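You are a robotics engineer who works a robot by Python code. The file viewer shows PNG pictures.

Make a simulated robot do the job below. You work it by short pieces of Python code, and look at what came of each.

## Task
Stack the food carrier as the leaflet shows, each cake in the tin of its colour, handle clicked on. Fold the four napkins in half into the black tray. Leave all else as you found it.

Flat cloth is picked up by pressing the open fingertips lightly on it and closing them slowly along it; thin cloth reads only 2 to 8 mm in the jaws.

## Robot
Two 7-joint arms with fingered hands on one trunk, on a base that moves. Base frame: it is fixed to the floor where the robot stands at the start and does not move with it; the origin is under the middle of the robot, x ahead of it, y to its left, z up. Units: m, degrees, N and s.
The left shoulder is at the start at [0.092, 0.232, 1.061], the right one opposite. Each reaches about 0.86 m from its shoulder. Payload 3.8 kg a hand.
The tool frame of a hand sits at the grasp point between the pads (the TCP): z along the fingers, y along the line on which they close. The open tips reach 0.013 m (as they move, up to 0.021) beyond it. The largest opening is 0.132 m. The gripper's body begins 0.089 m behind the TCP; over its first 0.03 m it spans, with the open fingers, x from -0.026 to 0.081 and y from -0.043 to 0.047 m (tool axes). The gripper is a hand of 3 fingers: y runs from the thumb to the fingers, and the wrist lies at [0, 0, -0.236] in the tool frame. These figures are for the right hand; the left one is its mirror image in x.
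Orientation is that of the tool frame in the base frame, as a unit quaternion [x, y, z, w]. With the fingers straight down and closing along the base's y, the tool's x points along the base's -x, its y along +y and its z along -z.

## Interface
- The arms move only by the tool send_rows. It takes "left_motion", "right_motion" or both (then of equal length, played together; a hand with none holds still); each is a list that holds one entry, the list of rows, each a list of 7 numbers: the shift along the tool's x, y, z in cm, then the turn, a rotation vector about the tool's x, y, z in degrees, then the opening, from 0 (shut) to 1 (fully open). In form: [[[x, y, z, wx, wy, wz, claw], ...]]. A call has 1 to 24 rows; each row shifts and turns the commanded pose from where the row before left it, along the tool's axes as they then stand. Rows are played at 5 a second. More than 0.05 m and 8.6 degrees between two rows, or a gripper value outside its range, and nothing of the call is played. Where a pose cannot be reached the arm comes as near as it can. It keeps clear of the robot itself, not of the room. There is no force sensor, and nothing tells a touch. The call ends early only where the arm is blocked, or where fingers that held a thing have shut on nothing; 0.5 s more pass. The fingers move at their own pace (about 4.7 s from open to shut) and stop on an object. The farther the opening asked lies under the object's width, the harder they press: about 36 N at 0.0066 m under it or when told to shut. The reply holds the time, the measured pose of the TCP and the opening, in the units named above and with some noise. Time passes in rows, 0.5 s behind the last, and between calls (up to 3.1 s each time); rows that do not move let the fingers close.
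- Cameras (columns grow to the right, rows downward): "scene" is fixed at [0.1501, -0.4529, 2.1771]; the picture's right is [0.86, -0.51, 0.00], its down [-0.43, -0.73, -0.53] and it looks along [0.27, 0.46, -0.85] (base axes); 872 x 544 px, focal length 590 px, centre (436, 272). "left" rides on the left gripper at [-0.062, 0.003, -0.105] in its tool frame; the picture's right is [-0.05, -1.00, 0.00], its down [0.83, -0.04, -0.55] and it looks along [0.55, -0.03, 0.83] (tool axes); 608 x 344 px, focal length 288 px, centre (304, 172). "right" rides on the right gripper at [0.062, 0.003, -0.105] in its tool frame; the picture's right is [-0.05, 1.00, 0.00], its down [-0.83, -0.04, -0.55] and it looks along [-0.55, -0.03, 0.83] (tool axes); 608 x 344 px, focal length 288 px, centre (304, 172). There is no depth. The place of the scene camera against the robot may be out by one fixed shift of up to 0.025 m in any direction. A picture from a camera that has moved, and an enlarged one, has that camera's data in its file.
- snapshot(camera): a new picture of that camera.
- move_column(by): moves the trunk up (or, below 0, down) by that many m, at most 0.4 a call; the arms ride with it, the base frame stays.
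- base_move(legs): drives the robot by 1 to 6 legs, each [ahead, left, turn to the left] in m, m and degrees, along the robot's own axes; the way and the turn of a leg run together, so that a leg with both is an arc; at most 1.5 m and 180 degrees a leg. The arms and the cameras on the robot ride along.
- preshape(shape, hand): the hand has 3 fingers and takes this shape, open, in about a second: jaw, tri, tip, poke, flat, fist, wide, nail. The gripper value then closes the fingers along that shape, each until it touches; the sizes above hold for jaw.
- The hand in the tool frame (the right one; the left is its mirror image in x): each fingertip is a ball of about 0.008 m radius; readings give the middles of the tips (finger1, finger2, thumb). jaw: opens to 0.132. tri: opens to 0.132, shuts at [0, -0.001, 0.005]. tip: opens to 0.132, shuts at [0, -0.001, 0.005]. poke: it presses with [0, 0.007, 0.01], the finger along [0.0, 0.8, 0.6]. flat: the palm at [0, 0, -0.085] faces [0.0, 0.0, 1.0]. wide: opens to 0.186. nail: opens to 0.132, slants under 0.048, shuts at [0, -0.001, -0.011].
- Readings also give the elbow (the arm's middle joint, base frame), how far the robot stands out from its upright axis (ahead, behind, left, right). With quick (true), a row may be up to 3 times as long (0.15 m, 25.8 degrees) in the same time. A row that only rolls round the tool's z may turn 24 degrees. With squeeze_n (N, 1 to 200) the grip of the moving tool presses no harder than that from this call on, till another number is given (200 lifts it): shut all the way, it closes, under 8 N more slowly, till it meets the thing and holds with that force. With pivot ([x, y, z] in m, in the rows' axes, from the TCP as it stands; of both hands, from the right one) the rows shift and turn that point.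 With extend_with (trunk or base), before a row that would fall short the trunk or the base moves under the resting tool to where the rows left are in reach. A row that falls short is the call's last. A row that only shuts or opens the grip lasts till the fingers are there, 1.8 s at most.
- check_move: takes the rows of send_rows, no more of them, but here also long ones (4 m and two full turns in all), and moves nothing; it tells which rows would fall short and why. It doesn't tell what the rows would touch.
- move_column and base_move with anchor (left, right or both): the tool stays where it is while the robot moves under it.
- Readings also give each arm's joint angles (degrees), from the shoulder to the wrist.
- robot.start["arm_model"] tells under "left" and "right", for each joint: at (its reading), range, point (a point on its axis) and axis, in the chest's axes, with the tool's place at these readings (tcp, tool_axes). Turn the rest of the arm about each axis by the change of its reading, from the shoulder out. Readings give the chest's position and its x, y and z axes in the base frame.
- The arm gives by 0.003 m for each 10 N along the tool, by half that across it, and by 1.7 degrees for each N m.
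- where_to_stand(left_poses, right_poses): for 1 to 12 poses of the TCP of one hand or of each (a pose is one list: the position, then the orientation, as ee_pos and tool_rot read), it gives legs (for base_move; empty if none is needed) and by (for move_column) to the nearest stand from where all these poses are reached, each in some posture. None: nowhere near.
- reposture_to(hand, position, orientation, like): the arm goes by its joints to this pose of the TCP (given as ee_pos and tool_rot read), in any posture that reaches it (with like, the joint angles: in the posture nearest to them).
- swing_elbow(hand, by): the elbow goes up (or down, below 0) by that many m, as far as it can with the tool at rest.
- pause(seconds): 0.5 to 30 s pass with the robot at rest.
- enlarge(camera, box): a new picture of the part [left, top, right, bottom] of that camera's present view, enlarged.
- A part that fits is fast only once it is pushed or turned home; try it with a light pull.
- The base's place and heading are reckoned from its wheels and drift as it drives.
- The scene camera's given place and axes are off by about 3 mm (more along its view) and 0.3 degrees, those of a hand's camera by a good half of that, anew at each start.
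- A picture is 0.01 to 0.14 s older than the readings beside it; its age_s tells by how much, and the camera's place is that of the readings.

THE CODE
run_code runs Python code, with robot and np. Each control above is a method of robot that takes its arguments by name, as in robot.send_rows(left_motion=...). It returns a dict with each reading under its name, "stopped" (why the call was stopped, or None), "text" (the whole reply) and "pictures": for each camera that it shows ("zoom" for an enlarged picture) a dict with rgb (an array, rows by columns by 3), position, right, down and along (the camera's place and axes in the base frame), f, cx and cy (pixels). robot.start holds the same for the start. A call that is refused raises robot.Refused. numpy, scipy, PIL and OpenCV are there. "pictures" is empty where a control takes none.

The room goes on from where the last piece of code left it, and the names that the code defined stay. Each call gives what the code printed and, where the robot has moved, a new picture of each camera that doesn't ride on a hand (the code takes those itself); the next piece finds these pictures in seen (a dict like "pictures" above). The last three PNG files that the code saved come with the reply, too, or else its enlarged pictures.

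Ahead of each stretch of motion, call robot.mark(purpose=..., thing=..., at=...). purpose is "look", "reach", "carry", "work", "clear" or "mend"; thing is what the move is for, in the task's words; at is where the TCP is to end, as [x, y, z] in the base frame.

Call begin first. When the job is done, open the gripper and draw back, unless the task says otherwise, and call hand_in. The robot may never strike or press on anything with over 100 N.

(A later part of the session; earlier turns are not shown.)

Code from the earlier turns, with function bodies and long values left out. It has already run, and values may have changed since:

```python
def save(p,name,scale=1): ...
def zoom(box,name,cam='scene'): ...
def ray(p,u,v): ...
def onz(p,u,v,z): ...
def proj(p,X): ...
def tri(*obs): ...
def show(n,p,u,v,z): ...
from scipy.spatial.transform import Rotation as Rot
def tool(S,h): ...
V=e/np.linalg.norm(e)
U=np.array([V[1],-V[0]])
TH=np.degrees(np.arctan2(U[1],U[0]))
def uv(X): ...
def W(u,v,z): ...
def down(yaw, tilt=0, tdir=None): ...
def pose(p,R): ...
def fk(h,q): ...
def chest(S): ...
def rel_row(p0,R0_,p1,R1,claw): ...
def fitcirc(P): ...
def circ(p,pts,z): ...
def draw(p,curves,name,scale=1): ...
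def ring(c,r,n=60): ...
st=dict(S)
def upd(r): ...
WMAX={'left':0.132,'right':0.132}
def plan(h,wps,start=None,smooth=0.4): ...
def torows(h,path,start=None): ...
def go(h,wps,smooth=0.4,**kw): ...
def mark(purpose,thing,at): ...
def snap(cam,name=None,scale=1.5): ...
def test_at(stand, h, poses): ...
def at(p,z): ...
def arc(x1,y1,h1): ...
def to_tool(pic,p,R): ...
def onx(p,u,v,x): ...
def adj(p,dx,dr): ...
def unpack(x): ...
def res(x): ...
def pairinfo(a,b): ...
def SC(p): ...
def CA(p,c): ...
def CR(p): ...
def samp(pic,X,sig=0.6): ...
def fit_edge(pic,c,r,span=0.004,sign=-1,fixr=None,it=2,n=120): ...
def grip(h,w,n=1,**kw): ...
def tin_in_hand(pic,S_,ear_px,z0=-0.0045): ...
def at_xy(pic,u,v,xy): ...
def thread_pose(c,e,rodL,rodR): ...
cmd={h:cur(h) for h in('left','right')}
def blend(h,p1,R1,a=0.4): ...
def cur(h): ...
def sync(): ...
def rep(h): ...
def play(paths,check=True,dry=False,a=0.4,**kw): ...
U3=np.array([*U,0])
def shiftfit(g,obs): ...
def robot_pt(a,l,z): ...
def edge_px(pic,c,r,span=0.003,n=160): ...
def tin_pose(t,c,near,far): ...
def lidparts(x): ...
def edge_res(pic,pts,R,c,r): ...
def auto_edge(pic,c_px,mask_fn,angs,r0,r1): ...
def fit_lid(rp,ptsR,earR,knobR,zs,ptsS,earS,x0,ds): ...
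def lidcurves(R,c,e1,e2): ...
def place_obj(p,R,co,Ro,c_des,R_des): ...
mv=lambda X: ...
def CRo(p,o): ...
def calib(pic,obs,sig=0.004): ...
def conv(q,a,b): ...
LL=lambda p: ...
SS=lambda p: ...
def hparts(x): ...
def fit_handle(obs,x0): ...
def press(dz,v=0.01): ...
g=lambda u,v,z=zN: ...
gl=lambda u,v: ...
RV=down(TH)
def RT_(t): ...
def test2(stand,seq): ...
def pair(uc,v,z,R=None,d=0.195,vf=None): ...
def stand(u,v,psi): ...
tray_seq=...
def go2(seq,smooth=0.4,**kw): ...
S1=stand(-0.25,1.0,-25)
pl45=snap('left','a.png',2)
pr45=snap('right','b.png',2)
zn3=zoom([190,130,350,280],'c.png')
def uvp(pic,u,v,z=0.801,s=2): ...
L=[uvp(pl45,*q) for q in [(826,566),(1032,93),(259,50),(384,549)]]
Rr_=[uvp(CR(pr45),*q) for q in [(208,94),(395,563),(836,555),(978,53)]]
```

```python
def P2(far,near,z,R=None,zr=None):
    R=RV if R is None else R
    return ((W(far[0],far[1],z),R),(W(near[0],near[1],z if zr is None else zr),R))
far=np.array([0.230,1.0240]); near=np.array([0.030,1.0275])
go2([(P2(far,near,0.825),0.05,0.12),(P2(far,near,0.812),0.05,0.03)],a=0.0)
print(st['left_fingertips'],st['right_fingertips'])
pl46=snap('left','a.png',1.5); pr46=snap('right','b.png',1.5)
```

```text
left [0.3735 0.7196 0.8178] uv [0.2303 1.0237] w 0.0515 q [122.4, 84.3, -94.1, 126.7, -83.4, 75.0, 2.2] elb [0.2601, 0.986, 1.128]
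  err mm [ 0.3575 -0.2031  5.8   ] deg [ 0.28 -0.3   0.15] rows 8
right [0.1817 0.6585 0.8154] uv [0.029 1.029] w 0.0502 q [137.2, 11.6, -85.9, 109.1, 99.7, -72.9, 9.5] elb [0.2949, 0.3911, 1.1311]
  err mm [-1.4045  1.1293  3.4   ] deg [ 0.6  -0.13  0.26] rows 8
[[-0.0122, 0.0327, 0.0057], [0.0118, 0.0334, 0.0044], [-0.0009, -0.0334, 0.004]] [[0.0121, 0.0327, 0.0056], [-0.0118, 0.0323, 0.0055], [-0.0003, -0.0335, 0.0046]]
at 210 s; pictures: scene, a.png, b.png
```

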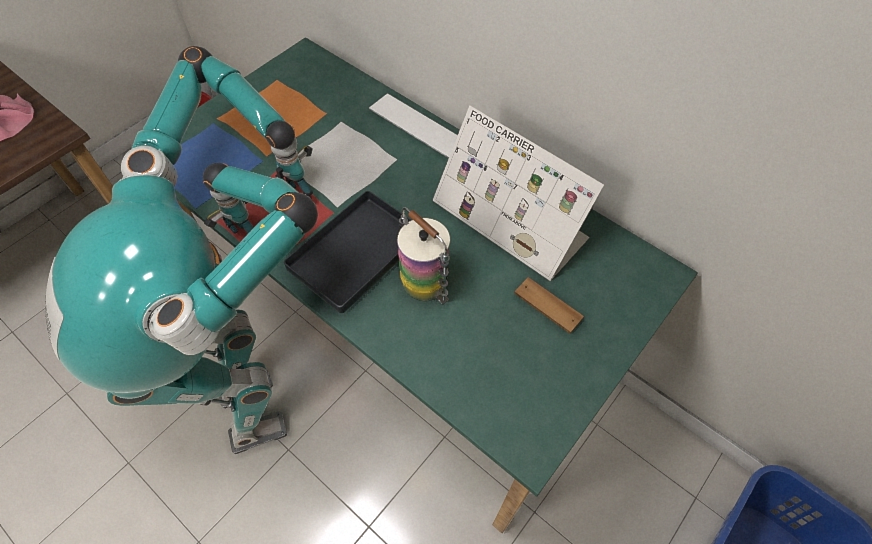

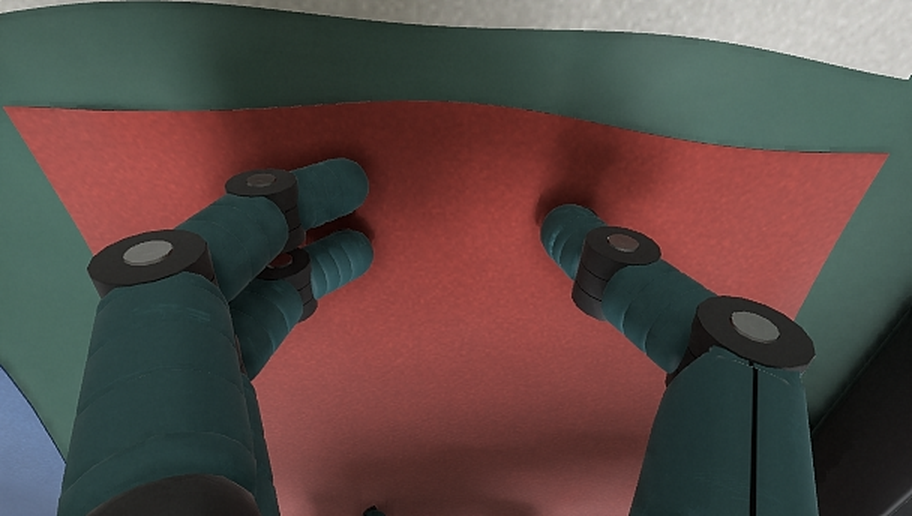

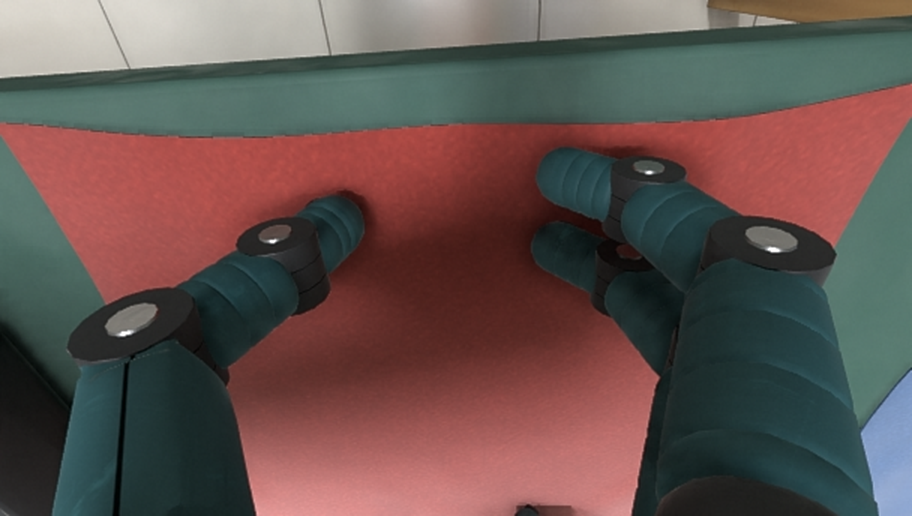

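```python
RV1=Rot.from_rotvec(U3*np.radians(0.8))*RV
def close_on(far,near,zl,zr,w0=0.05,R=None,squeeze=200):
    R=RV1 if R is None else R
    ws=list(np.arange(w0,0.0135,-0.004))+[0,0,0,0]
    pp_=P2(far,near,zl,R,zr)
    paths={h:[(pp_[k][0],R,w/WMAX[h]) for w in ws] for k,h in enumerate(('left','right'))}
    play(paths,a=0.0,squeeze_n=squeeze); print(st['left_fingertips'],st['right_fingertips'])
mark('reach','red napkin',W(*far,0.816))
close_on(far,near,0.816,0.8137)
pl47=snap('left','a.png',1.5); pr47=snap('right','b.png',1.5)
zn3=zoom([190,130,350,280],'c.png')
```

```text
left [0.372  0.723  0.8134] uv [0.23   1.0274] w 0.0034 q [122.0, 84.1, -94.4, 126.5, -83.6, 75.2, 2.1] elb [0.2611, 0.9851, 1.127]
  err mm [-1.1425  3.1969 -2.6   ] deg [ 0.02 -0.02  0.15] rows 14
right [0.1815 0.6593 0.8161] uv [0.0291 1.0298] w 0.0 q [137.0, 12.0, -85.6, 109.6, 99.4, -72.6, 9.5] elb [0.296, 0.3889, 1.131]
  err mm [-1.6045  1.9293  2.4   ] deg [ 0.37 -0.07  0.26] rows 14
[[-0.0117, 0.005, 0.0009], [0.0117, -0.0007, -0.0001], [0.0, 0.0051, -0.0043]] [[0.0118, 0.0034, 0.0029], [-0.0118, 0.0073, 0.0054], [0.0, -0.0024, 0.0028]]
at 217 s; pictures: scene, a.png, b.png, c.png
```

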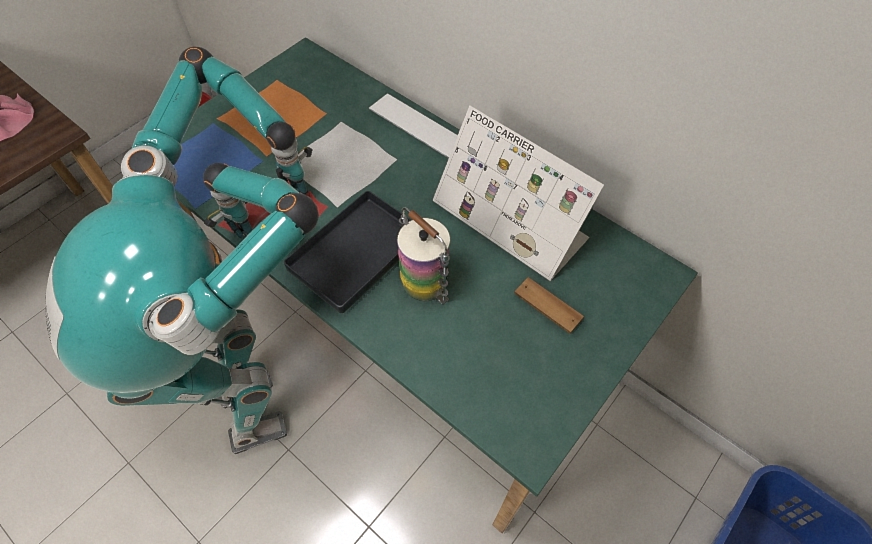

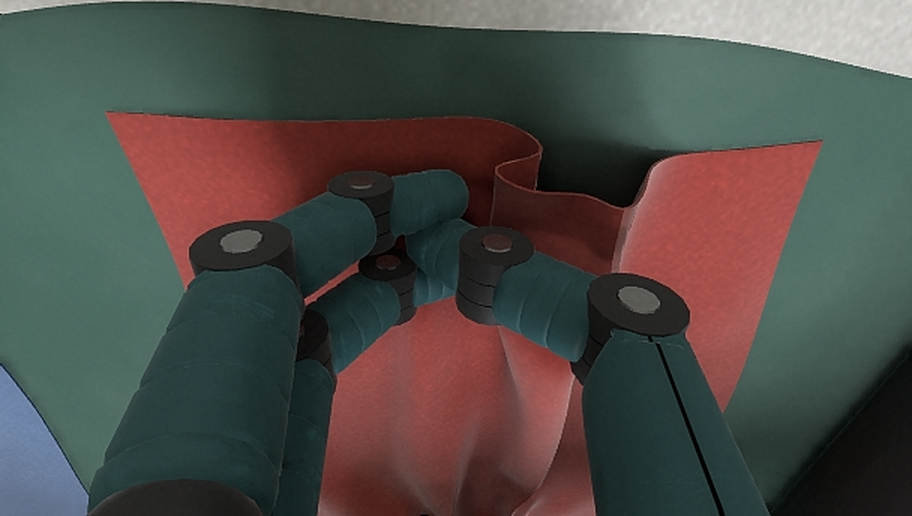

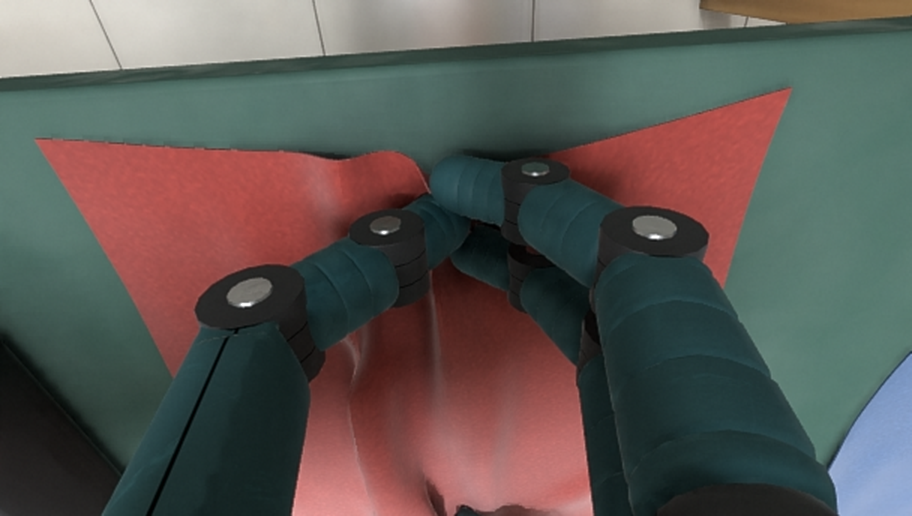

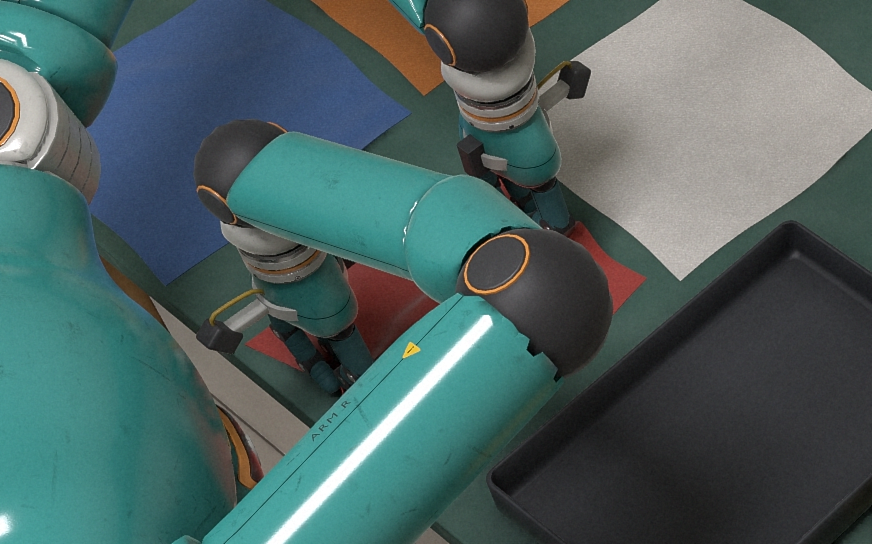

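```python
za_=zoom([220,70,460,260],'a.png','left')
zb_=zoom([190,80,410,260],'b.png','right')
zc_=zoom([225,175,335,255],'c.png')
```

```text
at 217 s; pictures: a.png, b.png, c.png
```

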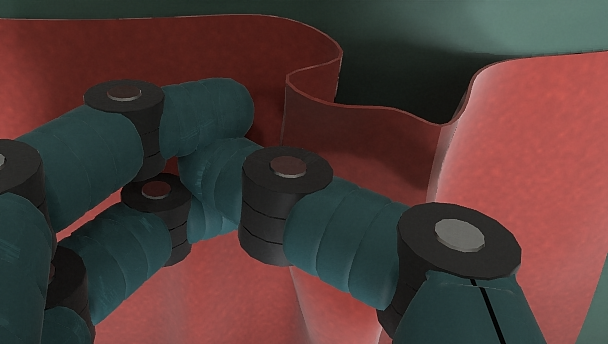

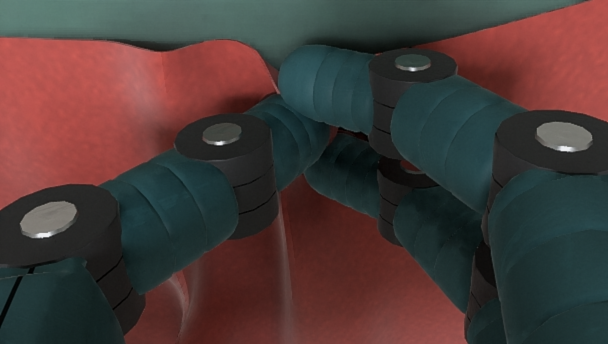

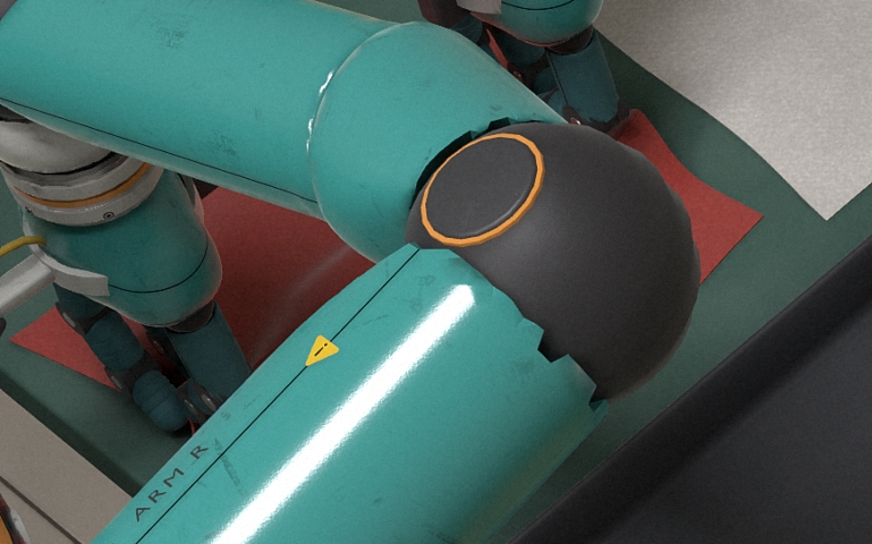

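```python
def blend(h,p1,R1,a=0.4):
    p,R=tool(st,h)
    if a>0 and (np.linalg.norm(p-p1)>0.004 or np.degrees((R1.inv()*R).magnitude())>1.5): a=1.0
    cmd[h]=(p1+a*(p-p1),R1*Rot.from_rotvec(a*(R1.inv()*R).as_rotvec()))
p,R=cmd['left']; cmd['left']=(p-[0.0004,-0.0002,0.0058],R)
mark('carry','red napkin',W(*far,0.85))
go2([(P2(far,near,0.85,RV1),0.0,0.06)],a=0.8)
pl48=snap('left','a.png',1.5); pr48=snap('right','b.png',1.5)
print(st['left_fingertips'],st['right_fingertips'])
```

```text
STOPPED: stopped in row 5 (left hand): the held thing left the tool; the commanded pose is now the measured one
clock: 218.0
left_ee_pos: [0.3737, 0.7185, 0.8433]
left_tool_rot: [-0.165, 0.986, 0.005, -0.004]
left_width: 0.0
left_shape: jaw
left_fingertips: [[-0.0114, 0.0057, 0.0051], [0.0121, 0.002, 0.0054], [-0.0004, 0.0021, 0.0008]]
left_joint angles: [124.7, 84.7, -91.8, 125.8, -79.3, 78.6, 0.8]
left_elbow: [0.2569, 0.985, 1.136]
right_ee_pos: [0.1825, 0.6582, 0.8422]
right_tool_rot: [-0.169, 0.986, 0.008, 0.0]
right_width: 0.0
right_shape: wide
right_fingertips: [[0.0118, 0.0034, 0.0029], [-0.0118, 0.0073, 0.0054], [0.0, -0.0024, 0.0028]]
right_joint angles: [139.3, 13.5, -83.2, 109.4, 103.0, -74.4, 8.4]
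right_elbow: [0.2931, 0.384, 1.1479]
left joints allow a turn about the tool's z of: [170.0, -170.0]
right joints allow a turn about the tool's z of: [180.0, -180.0]
trunk travel left (down, up): [-0.345, 0.136]
robot x, y, heading: [-0.0749, 0.5395, -5.8]
stands out: [0.51, 0.28, 0.55, 0.31]
chest position: [-0.0269, 0.5295, 1.0444]
chest axes: [[0.8664, -0.0878, -0.4916], [0.1008, 0.9949, 0.0], [0.4891, -0.0496, 0.8708]]
stopped in row 5 (left hand): the held thing left the tool; the commanded pose is now the measured one
left [0.3737 0.7185 0.8433] uv [0.2301 1.0226] w 0.0 q [124.7, 84.7, -91.8, 125.8, -79.3, 78.6, 0.8] elb [0.2569, 0.985, 1.136]
  err mm [ 0.5575 -1.3031 -6.7   ] deg [-0.27  0.29 -0.19] rows 6
right [0.1825 0.6582 0.8422] uv [0.0297 1.0285] w 0.0 q [139.3, 13.5, -83.2, 109.4, 103.0, -74.4, 8.4] elb [0.2931, 0.384, 1.1479]
  err mm [-0.6045  0.8293 -7.8   ] deg [ 0.15 -0.11  0.26] rows 6
Traceback (most recent call last):
  File "code92", line 8, in <module>
    go2([(P2(far,near,0.85,RV1),0.0,0.06)],a=0.8)
    ~~~^^^^^^^^^^^^^^^^^^^^^^^^^^^^^^^^^^^^^^^^^^
  File "code87", line 15, in go2
    return play(paths,**kw)
  File "code25", line 33, in play
    if r['stopped']: sync(); raise RuntimeError('stopped')
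                             ^^^^^^^^^^^^^^^^^^^^^^^^^^^^^
RuntimeError: stopped
at 218 s; pictures: scene
```

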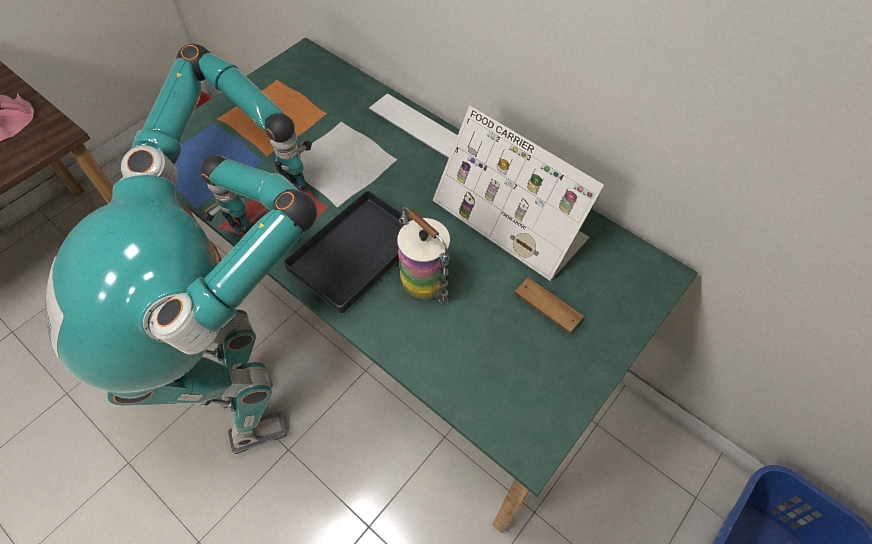

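```python
pl48=snap('left','a.png',2); pr48=snap('right','b.png',2)
zc_=zoom([195,165,335,265],'c.png')
```

```text
at 218 s; pictures: a.png, b.png, c.png
```

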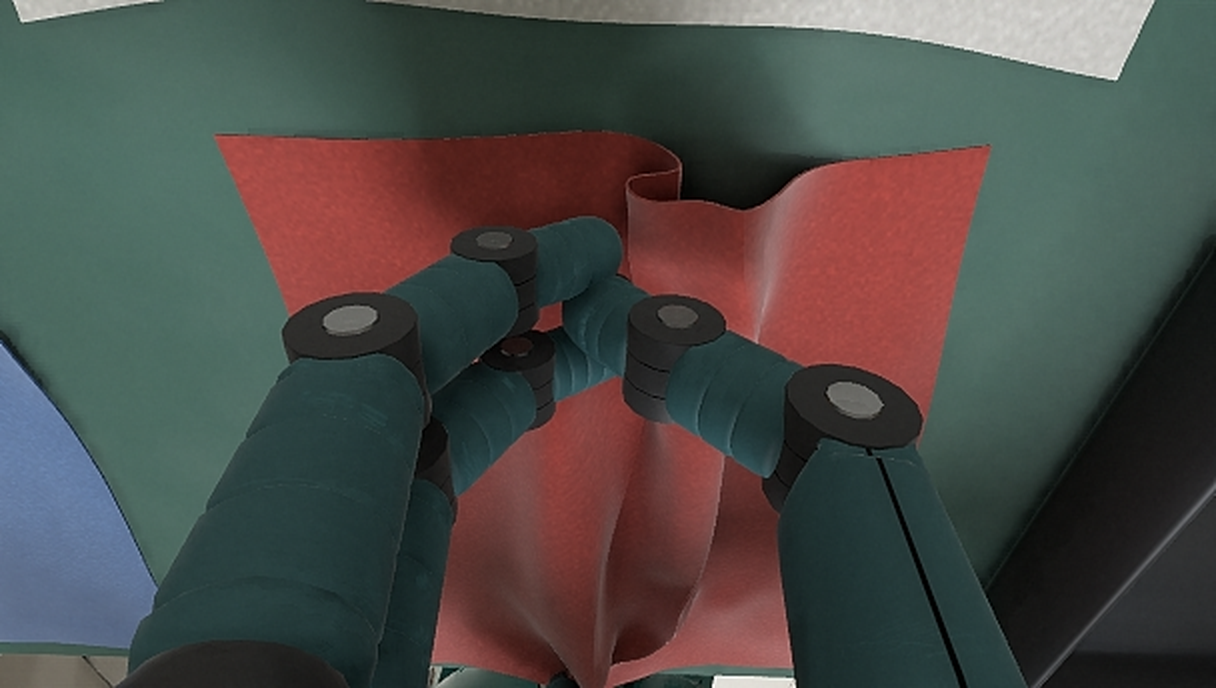

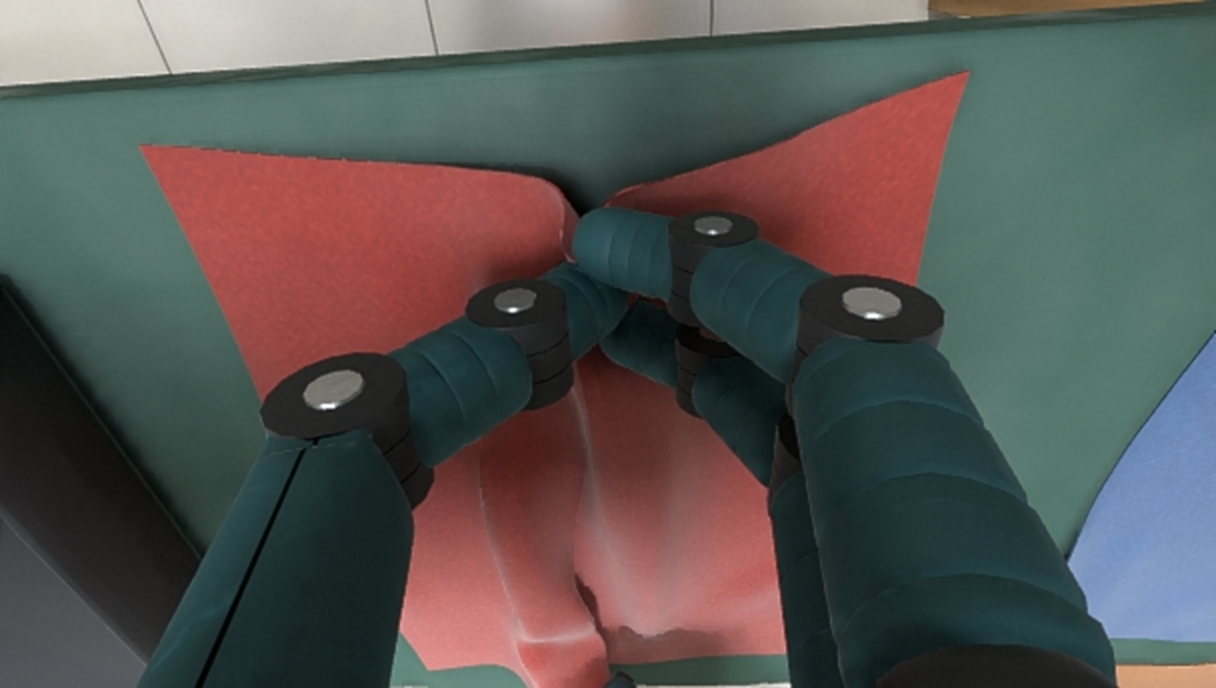

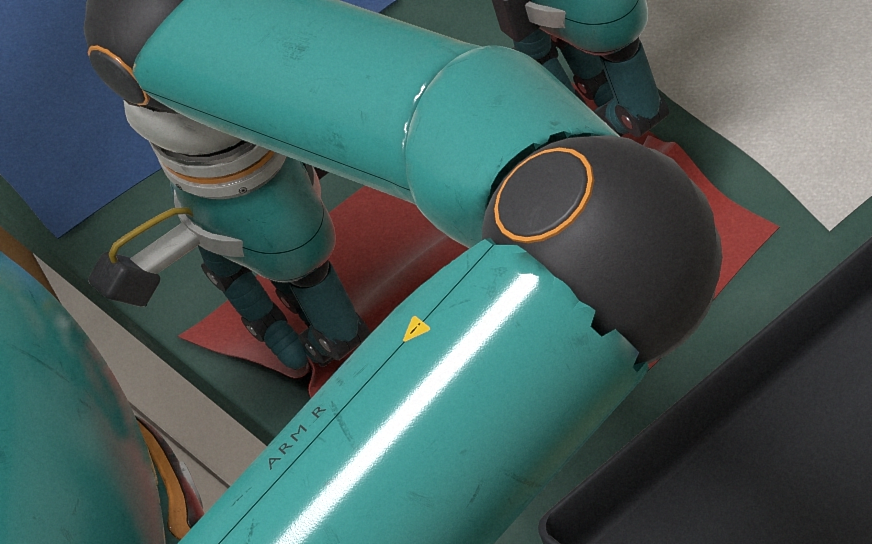

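```python
za_=zoom([240,275,370,344],'a.png','left')
zb_=zoom([250,70,370,200],'b.png','right')
zc_=zoom([222,212,262,245],'c.png')
print([uvp(CR(pr48),*q) for q in [(140,145),(968,72),(545,180),(615,192)]])
print([uvp(pl48,*q) for q in [(990,145),(216,135),(820,163),(680,160)]])
```

```text
[array([0.0004, 0.9131]), array([-0.0056,  1.1124]), array([0.0144, 1.0114]), array([0.0185, 1.0291])]
[array([0.2568, 0.9296]), array([0.2496, 1.1218]), array([0.2503, 0.9704]), array([0.2493, 1.0058])]
at 218 s; pictures: a.png, b.png, c.png
```

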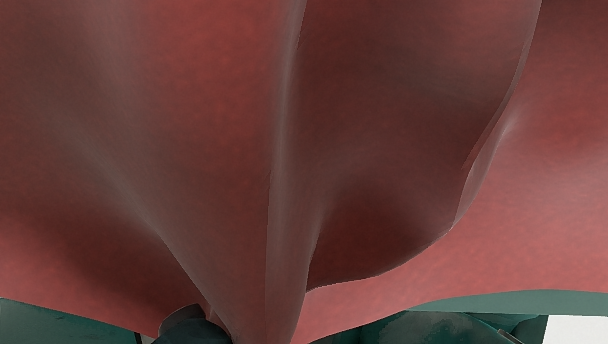

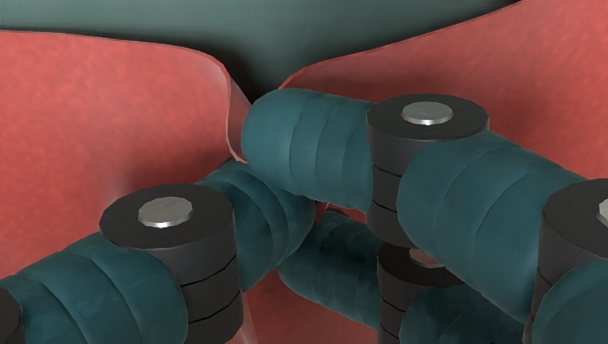

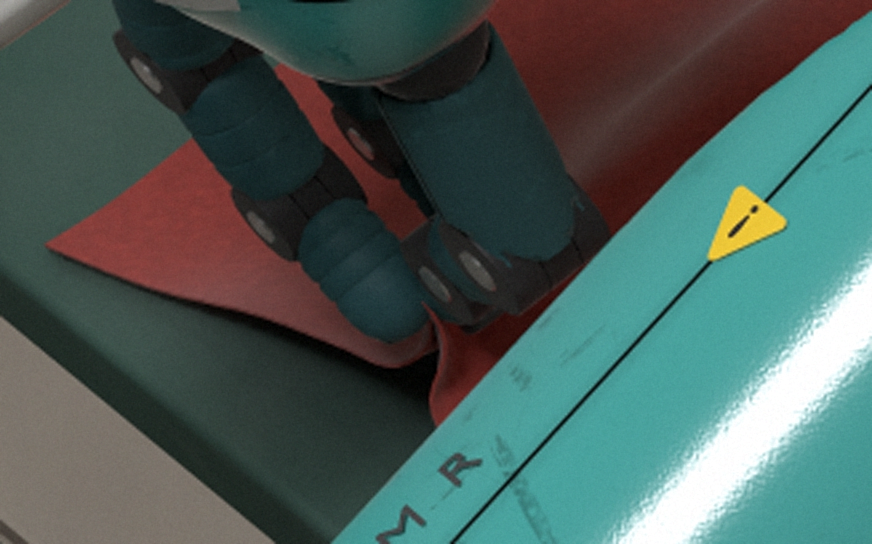

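```python
offS=np.array([*(-0.002*U-0.0105*V),0])
SZ=adj(SC(zc_),offS,np.zeros(3)); RB=CR(zb_)
def uvz(X): return np.r_[uv(X),X[2]]
for n,a,b in (('apex',(423,303),(243,162)),('thumb-side bend',(433,420),(205,50)),('thumb-side mid',(437,350),(232,85)),('finger-side bend',(385,368),(290,78))):
    X,e=tri((SZ,*a),(RB,*b)); print(n,uvz(X),e)
print('corner',uvz(tri((SZ,47,246),(CR(pr48),968/2,72/2))[0]))
print(uvz(tool(st,'right')[0]))
zz=zoom([190,40,420,200],'a.png','right')
zz=zoom([280,50,440,200],'b.png','left')
```

```text
apex [0.0187 1.0201 0.8414] [0.0, 0.0]
thumb-side bend [0.0083 1.014  0.822 ] [0.0009, 0.0009]
thumb-side mid [0.0141 1.0186 0.8295] [0.003, 0.003]
finger-side bend [0.0111 1.0277 0.8245] [0.0008, 0.0008]
corner [-0.0059  1.1108  0.8036]
[0.0297 1.0285 0.8422]
at 218 s; pictures: a.png, b.png
```

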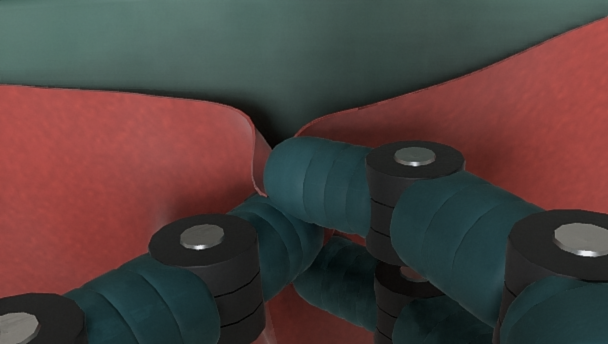

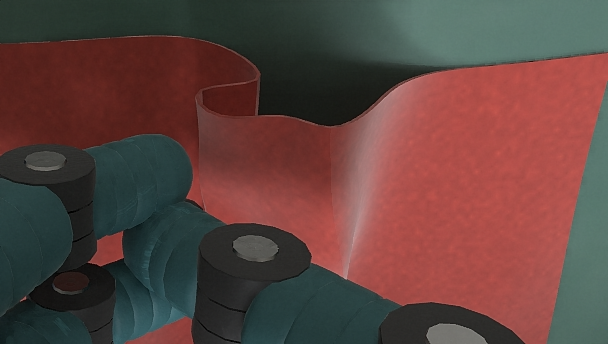

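```python
for n,a,b in (('lower bend',(541,152),(681,165)),('upper bend',(495,170),(626,188)),('top right',(632,207),(748,209)),('foot right',(662,160),(815,166))):
    X,e=tri((pl47,a[0]/1.5,a[1]/1.5),(pl48,b[0]/2,b[1]/2)); print(n,uvz(X),e,[uvz(onz(pl48,b[0]/2,b[1]/2,z)) for z in (0.81,0.82)])
RP_=CR(pr48)
print('far pleat from right cam',uvz(tri((pl48,748/2,209/2),(RP_,520/2,650/2))[0]),tri((pl48,748/2,209/2),(RP_,520/2,650/2))[1])
zz=zoom([230,270,360,344],'a.png','right')
zz2=zoom([275,185,325,225],'b.png')
```

```text
lower bend [0.2476 1.0045 0.7976] [0.0007, 0.0007] [array([0.2507, 1.0065, 0.81  ]), array([0.2536, 1.0078, 0.82  ])]
upper bend [0.2428 1.0181 0.8022] [0.0013, 0.0013] [array([0.2444, 1.0193, 0.81  ]), array([0.2478, 1.0196, 0.82  ])]
top right [0.2574 0.9989 0.852 ] [0.0013, 0.0013] [array([0.2406, 0.9886, 0.81  ]), array([0.2443, 0.9912, 0.82  ])]
foot right [0.2512 0.9736 0.8071] [0.0, 0.0] [array([0.2521, 0.9747, 0.81  ]), array([0.2549, 0.9783, 0.82  ])]
far pleat from right cam [0.2358 0.9802 0.799 ] [0.0054, 0.0054]
at 218 s; pictures: a.png, b.png
```

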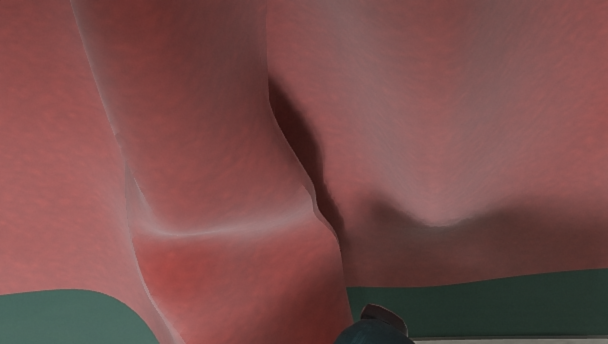

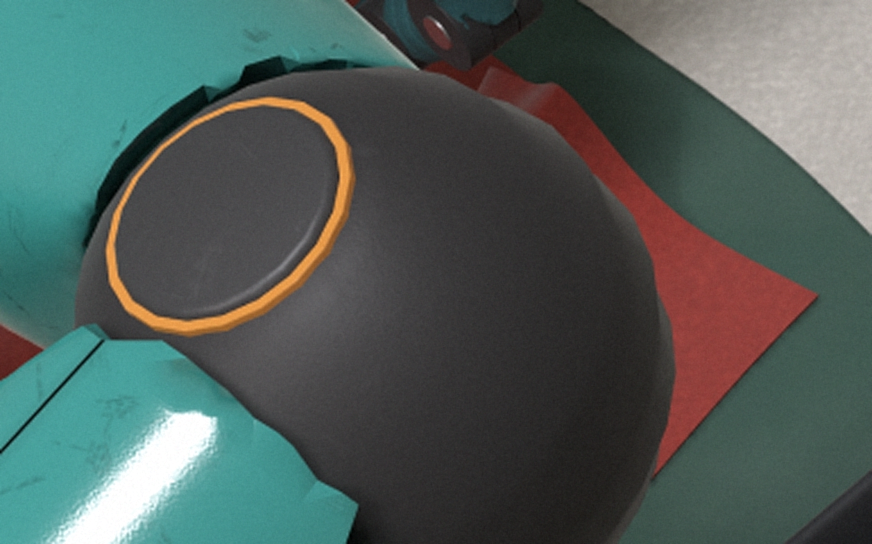

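```python
mark('mend','red napkin',W(0.228,1.0,0.816))
go('left',[(W(0.228,1.0,0.845),RV1,0.062,0.012)],smooth=0.2)
go('left',[(W(0.228,1.0,0.825),RV1,0.062,0.06),(W(0.228,1.0,0.8167),RV1,0.062,0.03)],a=0.0)
pth=[(W(0.228,1.0,0.8167),RV1,w/0.132) for w in np.arange(0.067,0.119,0.005)]
play({'left':pth+[pth[-1]]},a=0.0)
pl49=snap('left','a.png',2); print(st['left_fingertips'])
```

```text
left [0.3795 0.6963 0.8453] uv [0.2283 0.9997] w 0.0624 q [125.1, 80.3, -91.0, 123.9, -79.2, 79.3, 3.6] elb [0.275, 0.9668, 1.1361]
  err mm [ 0.3578 -0.1792  0.3   ] deg [ 0.13  0.   -0.19] rows 11
left [0.3798 0.6963 0.8185] uv [0.2286 0.9996] w 0.0624 q [121.8, 79.3, -92.0, 124.2, -82.9, 76.5, 4.6] elb [0.2801, 0.9659, 1.1241]
  err mm [ 0.6578 -0.1792  1.8   ] deg [ 0.04 -0.13 -0.19] rows 6
left [0.3794 0.6963 0.8179] uv [0.2282 0.9997] w 0.1178 q [121.7, 79.4, -92.0, 124.3, -83.0, 76.3, 4.6] elb [0.2799, 0.9671, 1.124]
  err mm [ 0.2578 -0.1792  1.2   ] deg [-0.21 -0.05 -0.19] rows 12
[[-0.0126, 0.0666, 0.0048], [0.0118, 0.0657, 0.0048], [0.0, -0.0701, 0.004]]
at 226 s; pictures: scene, a.png
```

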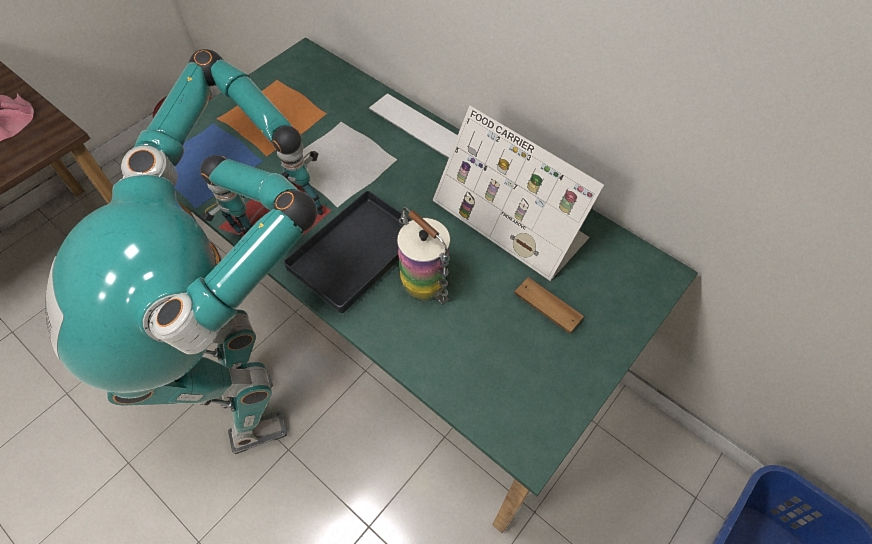

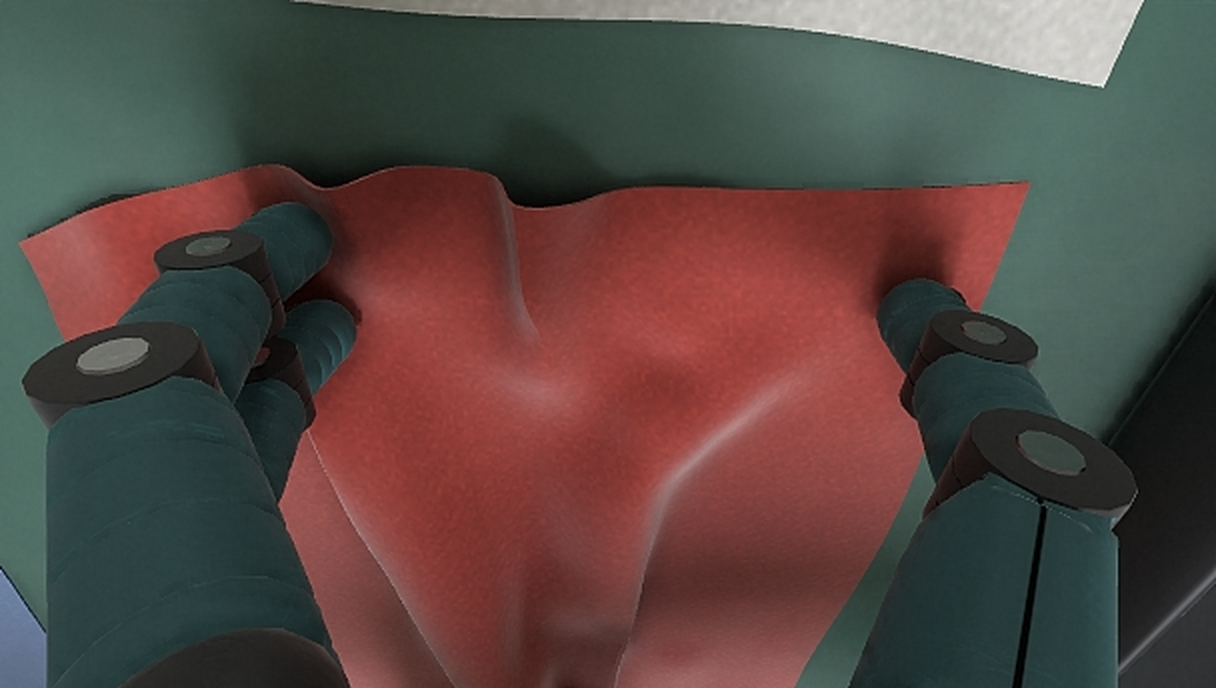

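```python
E=np.array([uvp(pl49,*q,z=0.803) for q in [(1030,181),(640,187),(540,208),(497,178),(415,166),(325,188),(275,165),(20,243)]]); print(E)
```

```text
[[0.2549 0.9134]
 [0.2494 0.9943]
 [0.2437 1.0155]
 [0.2498 1.0244]
 [0.2514 1.0413]
 [0.2457 1.0612]
 [0.2501 1.0705]
 [0.2293 1.1333]]
at 226 s; pictures: none, as the robot has not moved
```

```python
far=np.array([0.224,1.023])
go('left',[(W(0.228,1.0,0.832),RV1,0.117,0.05),(W(*far,0.835),RV1,0.042,0.0095),(W(*far,0.823),RV1,0.042,0.05),(W(*far,0.8167),RV1,0.042,0.03)],a=0.0)
pl50=snap('left','a.png',1.5)
pth=[(W(*far,0.8167),RV1,w/0.132) for w in np.arange(0.0385,0.0135,-0.0035)]
play({'left':pth},a=0.0,squeeze_n=12)
pl51=snap('left','b.png',2); print(st['left_fingertips'])
```

```text
left [0.368  0.7166 0.8187] uv [0.2241 1.0227] w 0.0424 q [121.8, 83.5, -93.0, 127.4, -83.4, 76.0, 3.5] elb [0.263, 0.983, 1.127]
  err mm [ 0.1954 -0.2865  2.    ] deg [ 0.15 -0.11 -0.08] rows 19
left [0.3685 0.7173 0.8174] uv [0.2248 1.0232] w 0.0081 q [121.6, 83.6, -93.1, 127.4, -83.6, 76.0, 3.5] elb [0.263, 0.9841, 1.1271]
  err mm [0.6954 0.4135 0.7   ] deg [ 0.17 -0.22 -0.08] rows 8
[[-0.0115, 0.0101, 0.0037], [0.0122, 0.0108, 0.004], [0.0002, -0.0088, 0.0017]]
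at 233 s; pictures: scene, a.png, b.png
```

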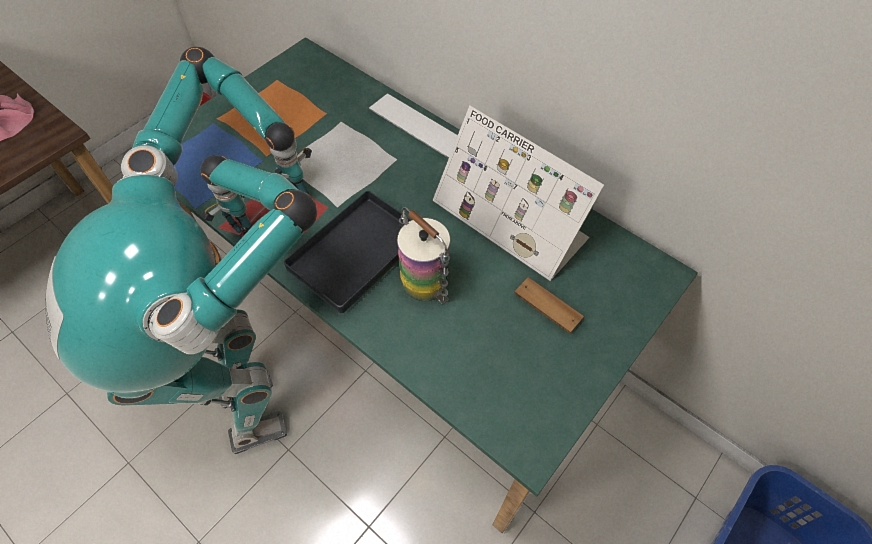

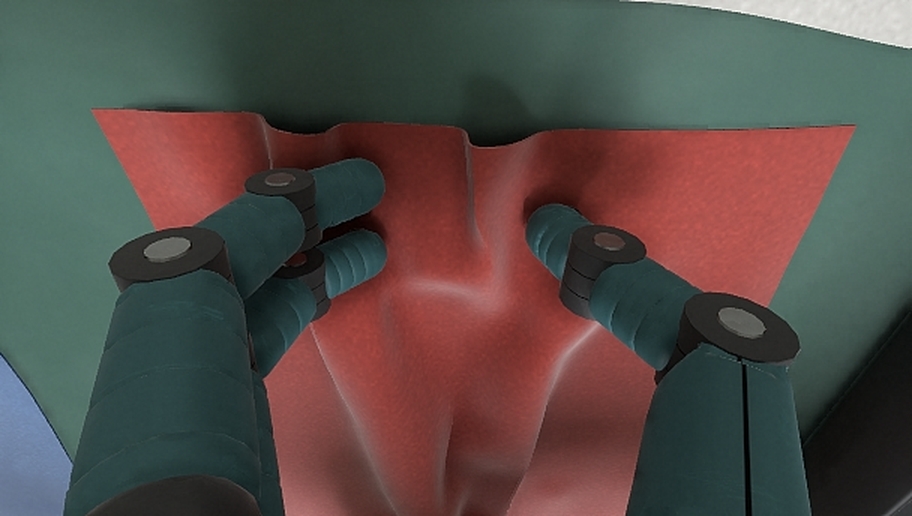

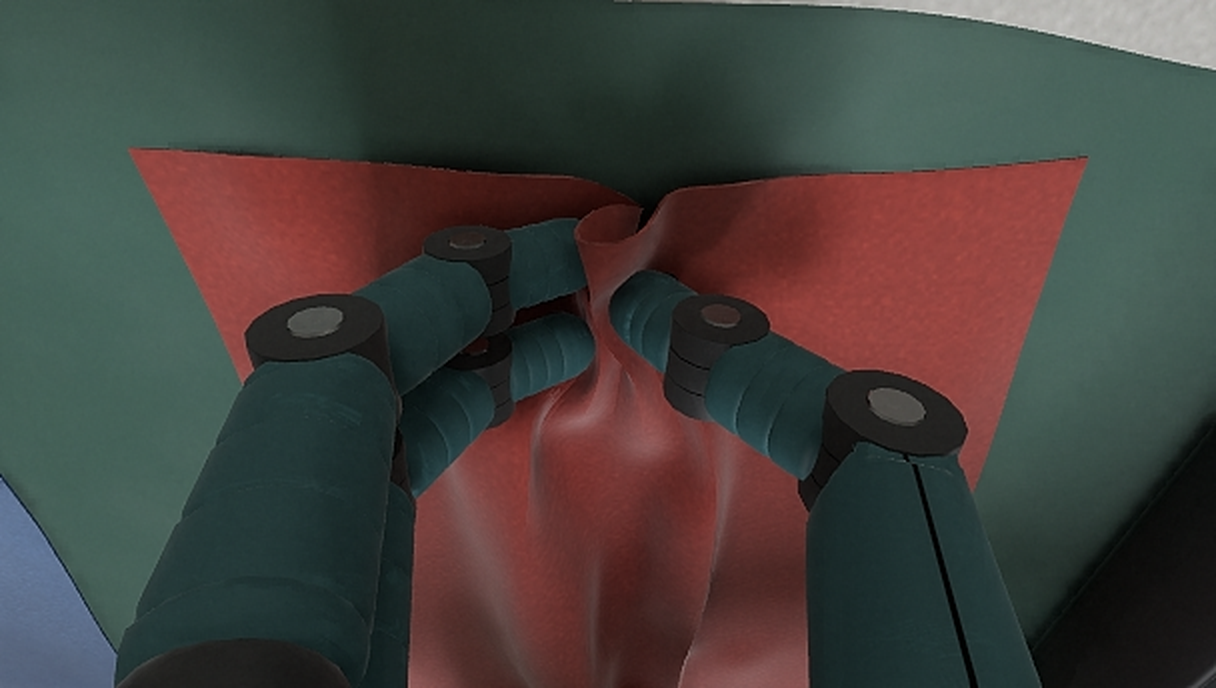

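```python
grip('left',0.0,squeeze_n=12)
pl52=snap('left','a.png',1.5)
near=np.array([0.030,1.0275])
mark('carry','red napkin',W(0.29,0.82,0.83))
go2([(P2(far,near,0.845,RV1,0.848),0.0,0.05),(P2(far+[0.003,0],near,0.88,RV),0.0,0.08)],a=0.8)
pl53=snap('left','b.png',1.5); pr53=snap('right','c.png',1.5)
print(st['left_fingertips'],st['right_fingertips'])
```

```text
left w 0.0034 [[-0.0117, 0.0068, 0.0047], [0.0119, 0.0069, 0.0033], [-0.0002, -0.0058, 0.0024]] [0.3685, 0.7172, 0.817] t 234.2
left [0.3704 0.7177 0.88  ] uv [0.2267 1.0229] w 0.0026 q [126.9, 86.3, -87.6, 126.0, -75.2, 82.9, 0.6] elb [0.2491, 0.9889, 1.146]
  err mm [-0.2379 -0.1726  0.    ] deg [ 0.02 -0.11 -0.08] rows 8
right [0.1831 0.6573 0.8803] uv [0.03   1.0274] w 0.0 q [141.9, 14.8, -79.1, 108.1, 107.4, -78.5, 6.9] elb [0.2879, 0.3809, 1.167]
  err mm [-0.0045 -0.0707  0.3   ] deg [ 0.24 -0.07  0.26] rows 8
[[-0.0117, 0.0068, 0.0047], [0.0119, 0.0069, 0.0033], [-0.0002, -0.0058, 0.0024]] [[0.0118, 0.0034, 0.0029], [-0.0118, 0.0073, 0.0054], [0.0, -0.0024, 0.0028]]
at 236 s; pictures: scene, a.png, b.png, c.png
```

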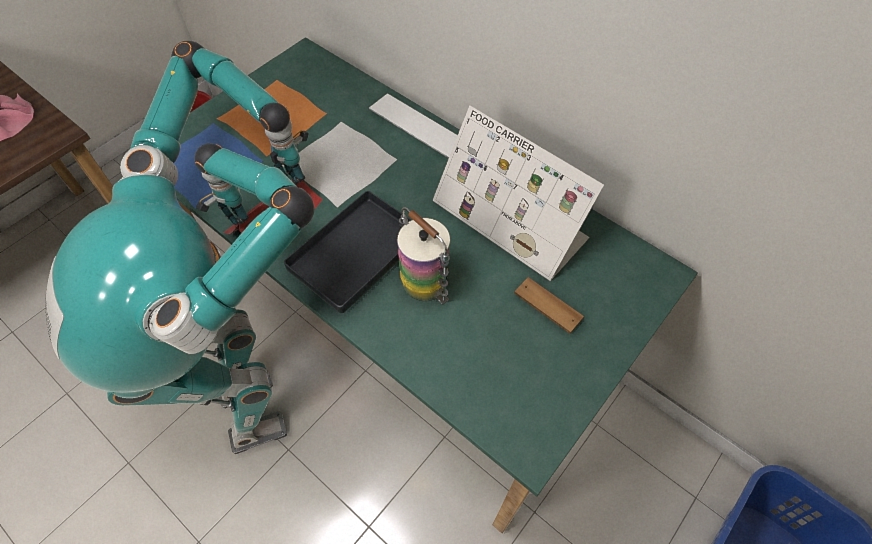

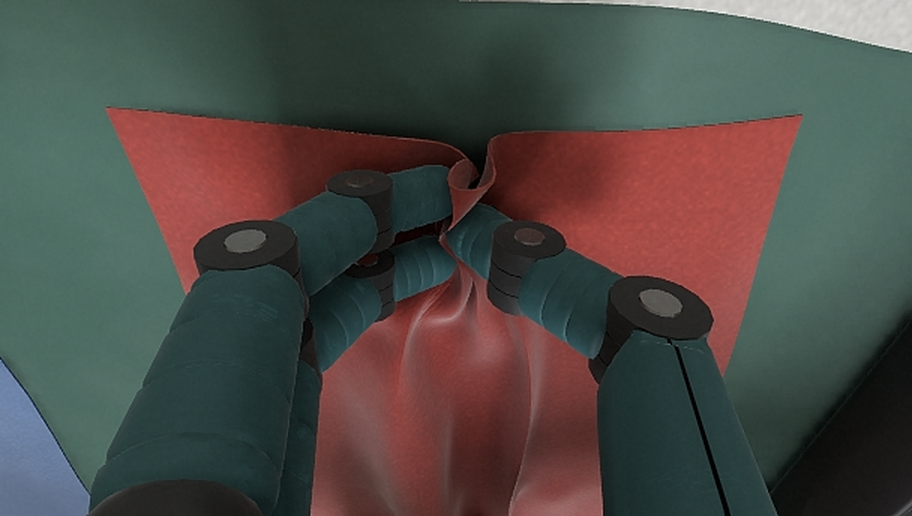

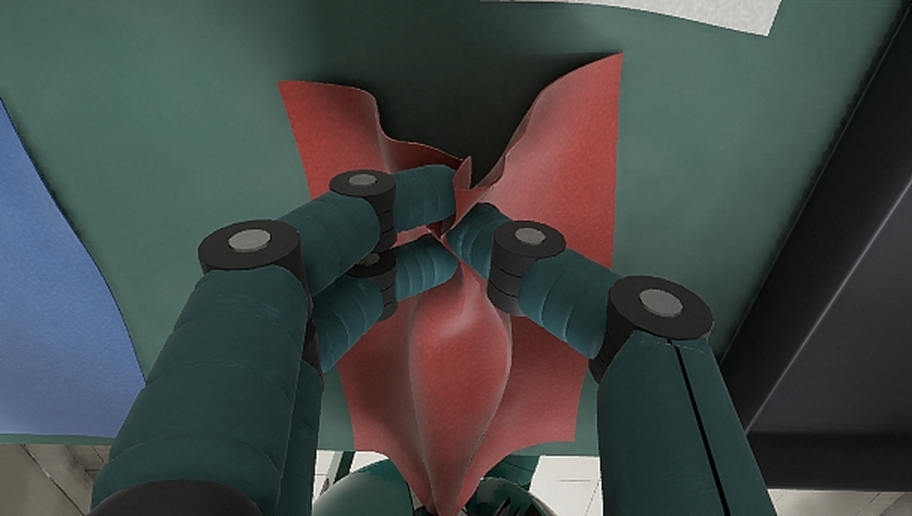

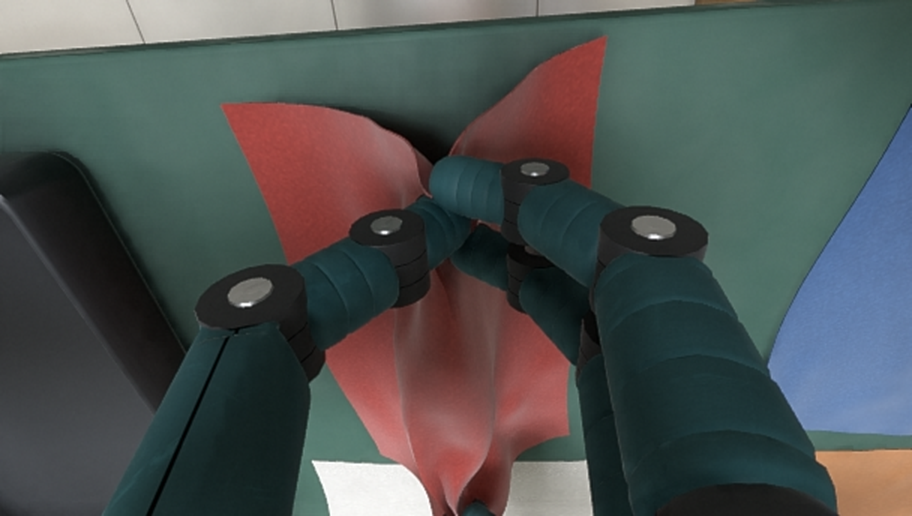

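```python
dH=0.204
def PT(v,z,t=0,uc=0.19,d=None): return pair(uc,v,z,RT_(t) if t else RV,dH if d is None else d)
go2([(pair(0.128,1.025,0.965,RV,dH),0.0,0.12),(PT(0.74,0.975),0.0,0.14)],smooth=0.6)
pl54=snap('left','a.png',1.5); pr54=snap('right','b.png',1.5)
zc_=zoom([270,130,430,310],'c.png')
```

```text
left [0.5253 0.472  0.9751] uv [0.2923 0.74  ] w 0.0026 q [138.6, 31.7, -86.9, 53.0, -68.9, 96.5, -13.5] elb [0.3421, 0.704, 1.1669]
  err mm [0.2545 0.0385 0.1   ] deg [0.   0.   0.26] rows 17
right [0.332  0.4036 0.9754] uv [0.0872 0.7389] w 0.0 q [131.9, 61.5, -70.3, 114.0, 113.7, -97.2, -30.4] elb [0.2479, 0.122, 1.1641]
  err mm [-0.3802 -1.3088  0.4   ] deg [-0.36  0.06 -0.08] rows 17
at 241 s; pictures: scene, a.png, b.png, c.png
```

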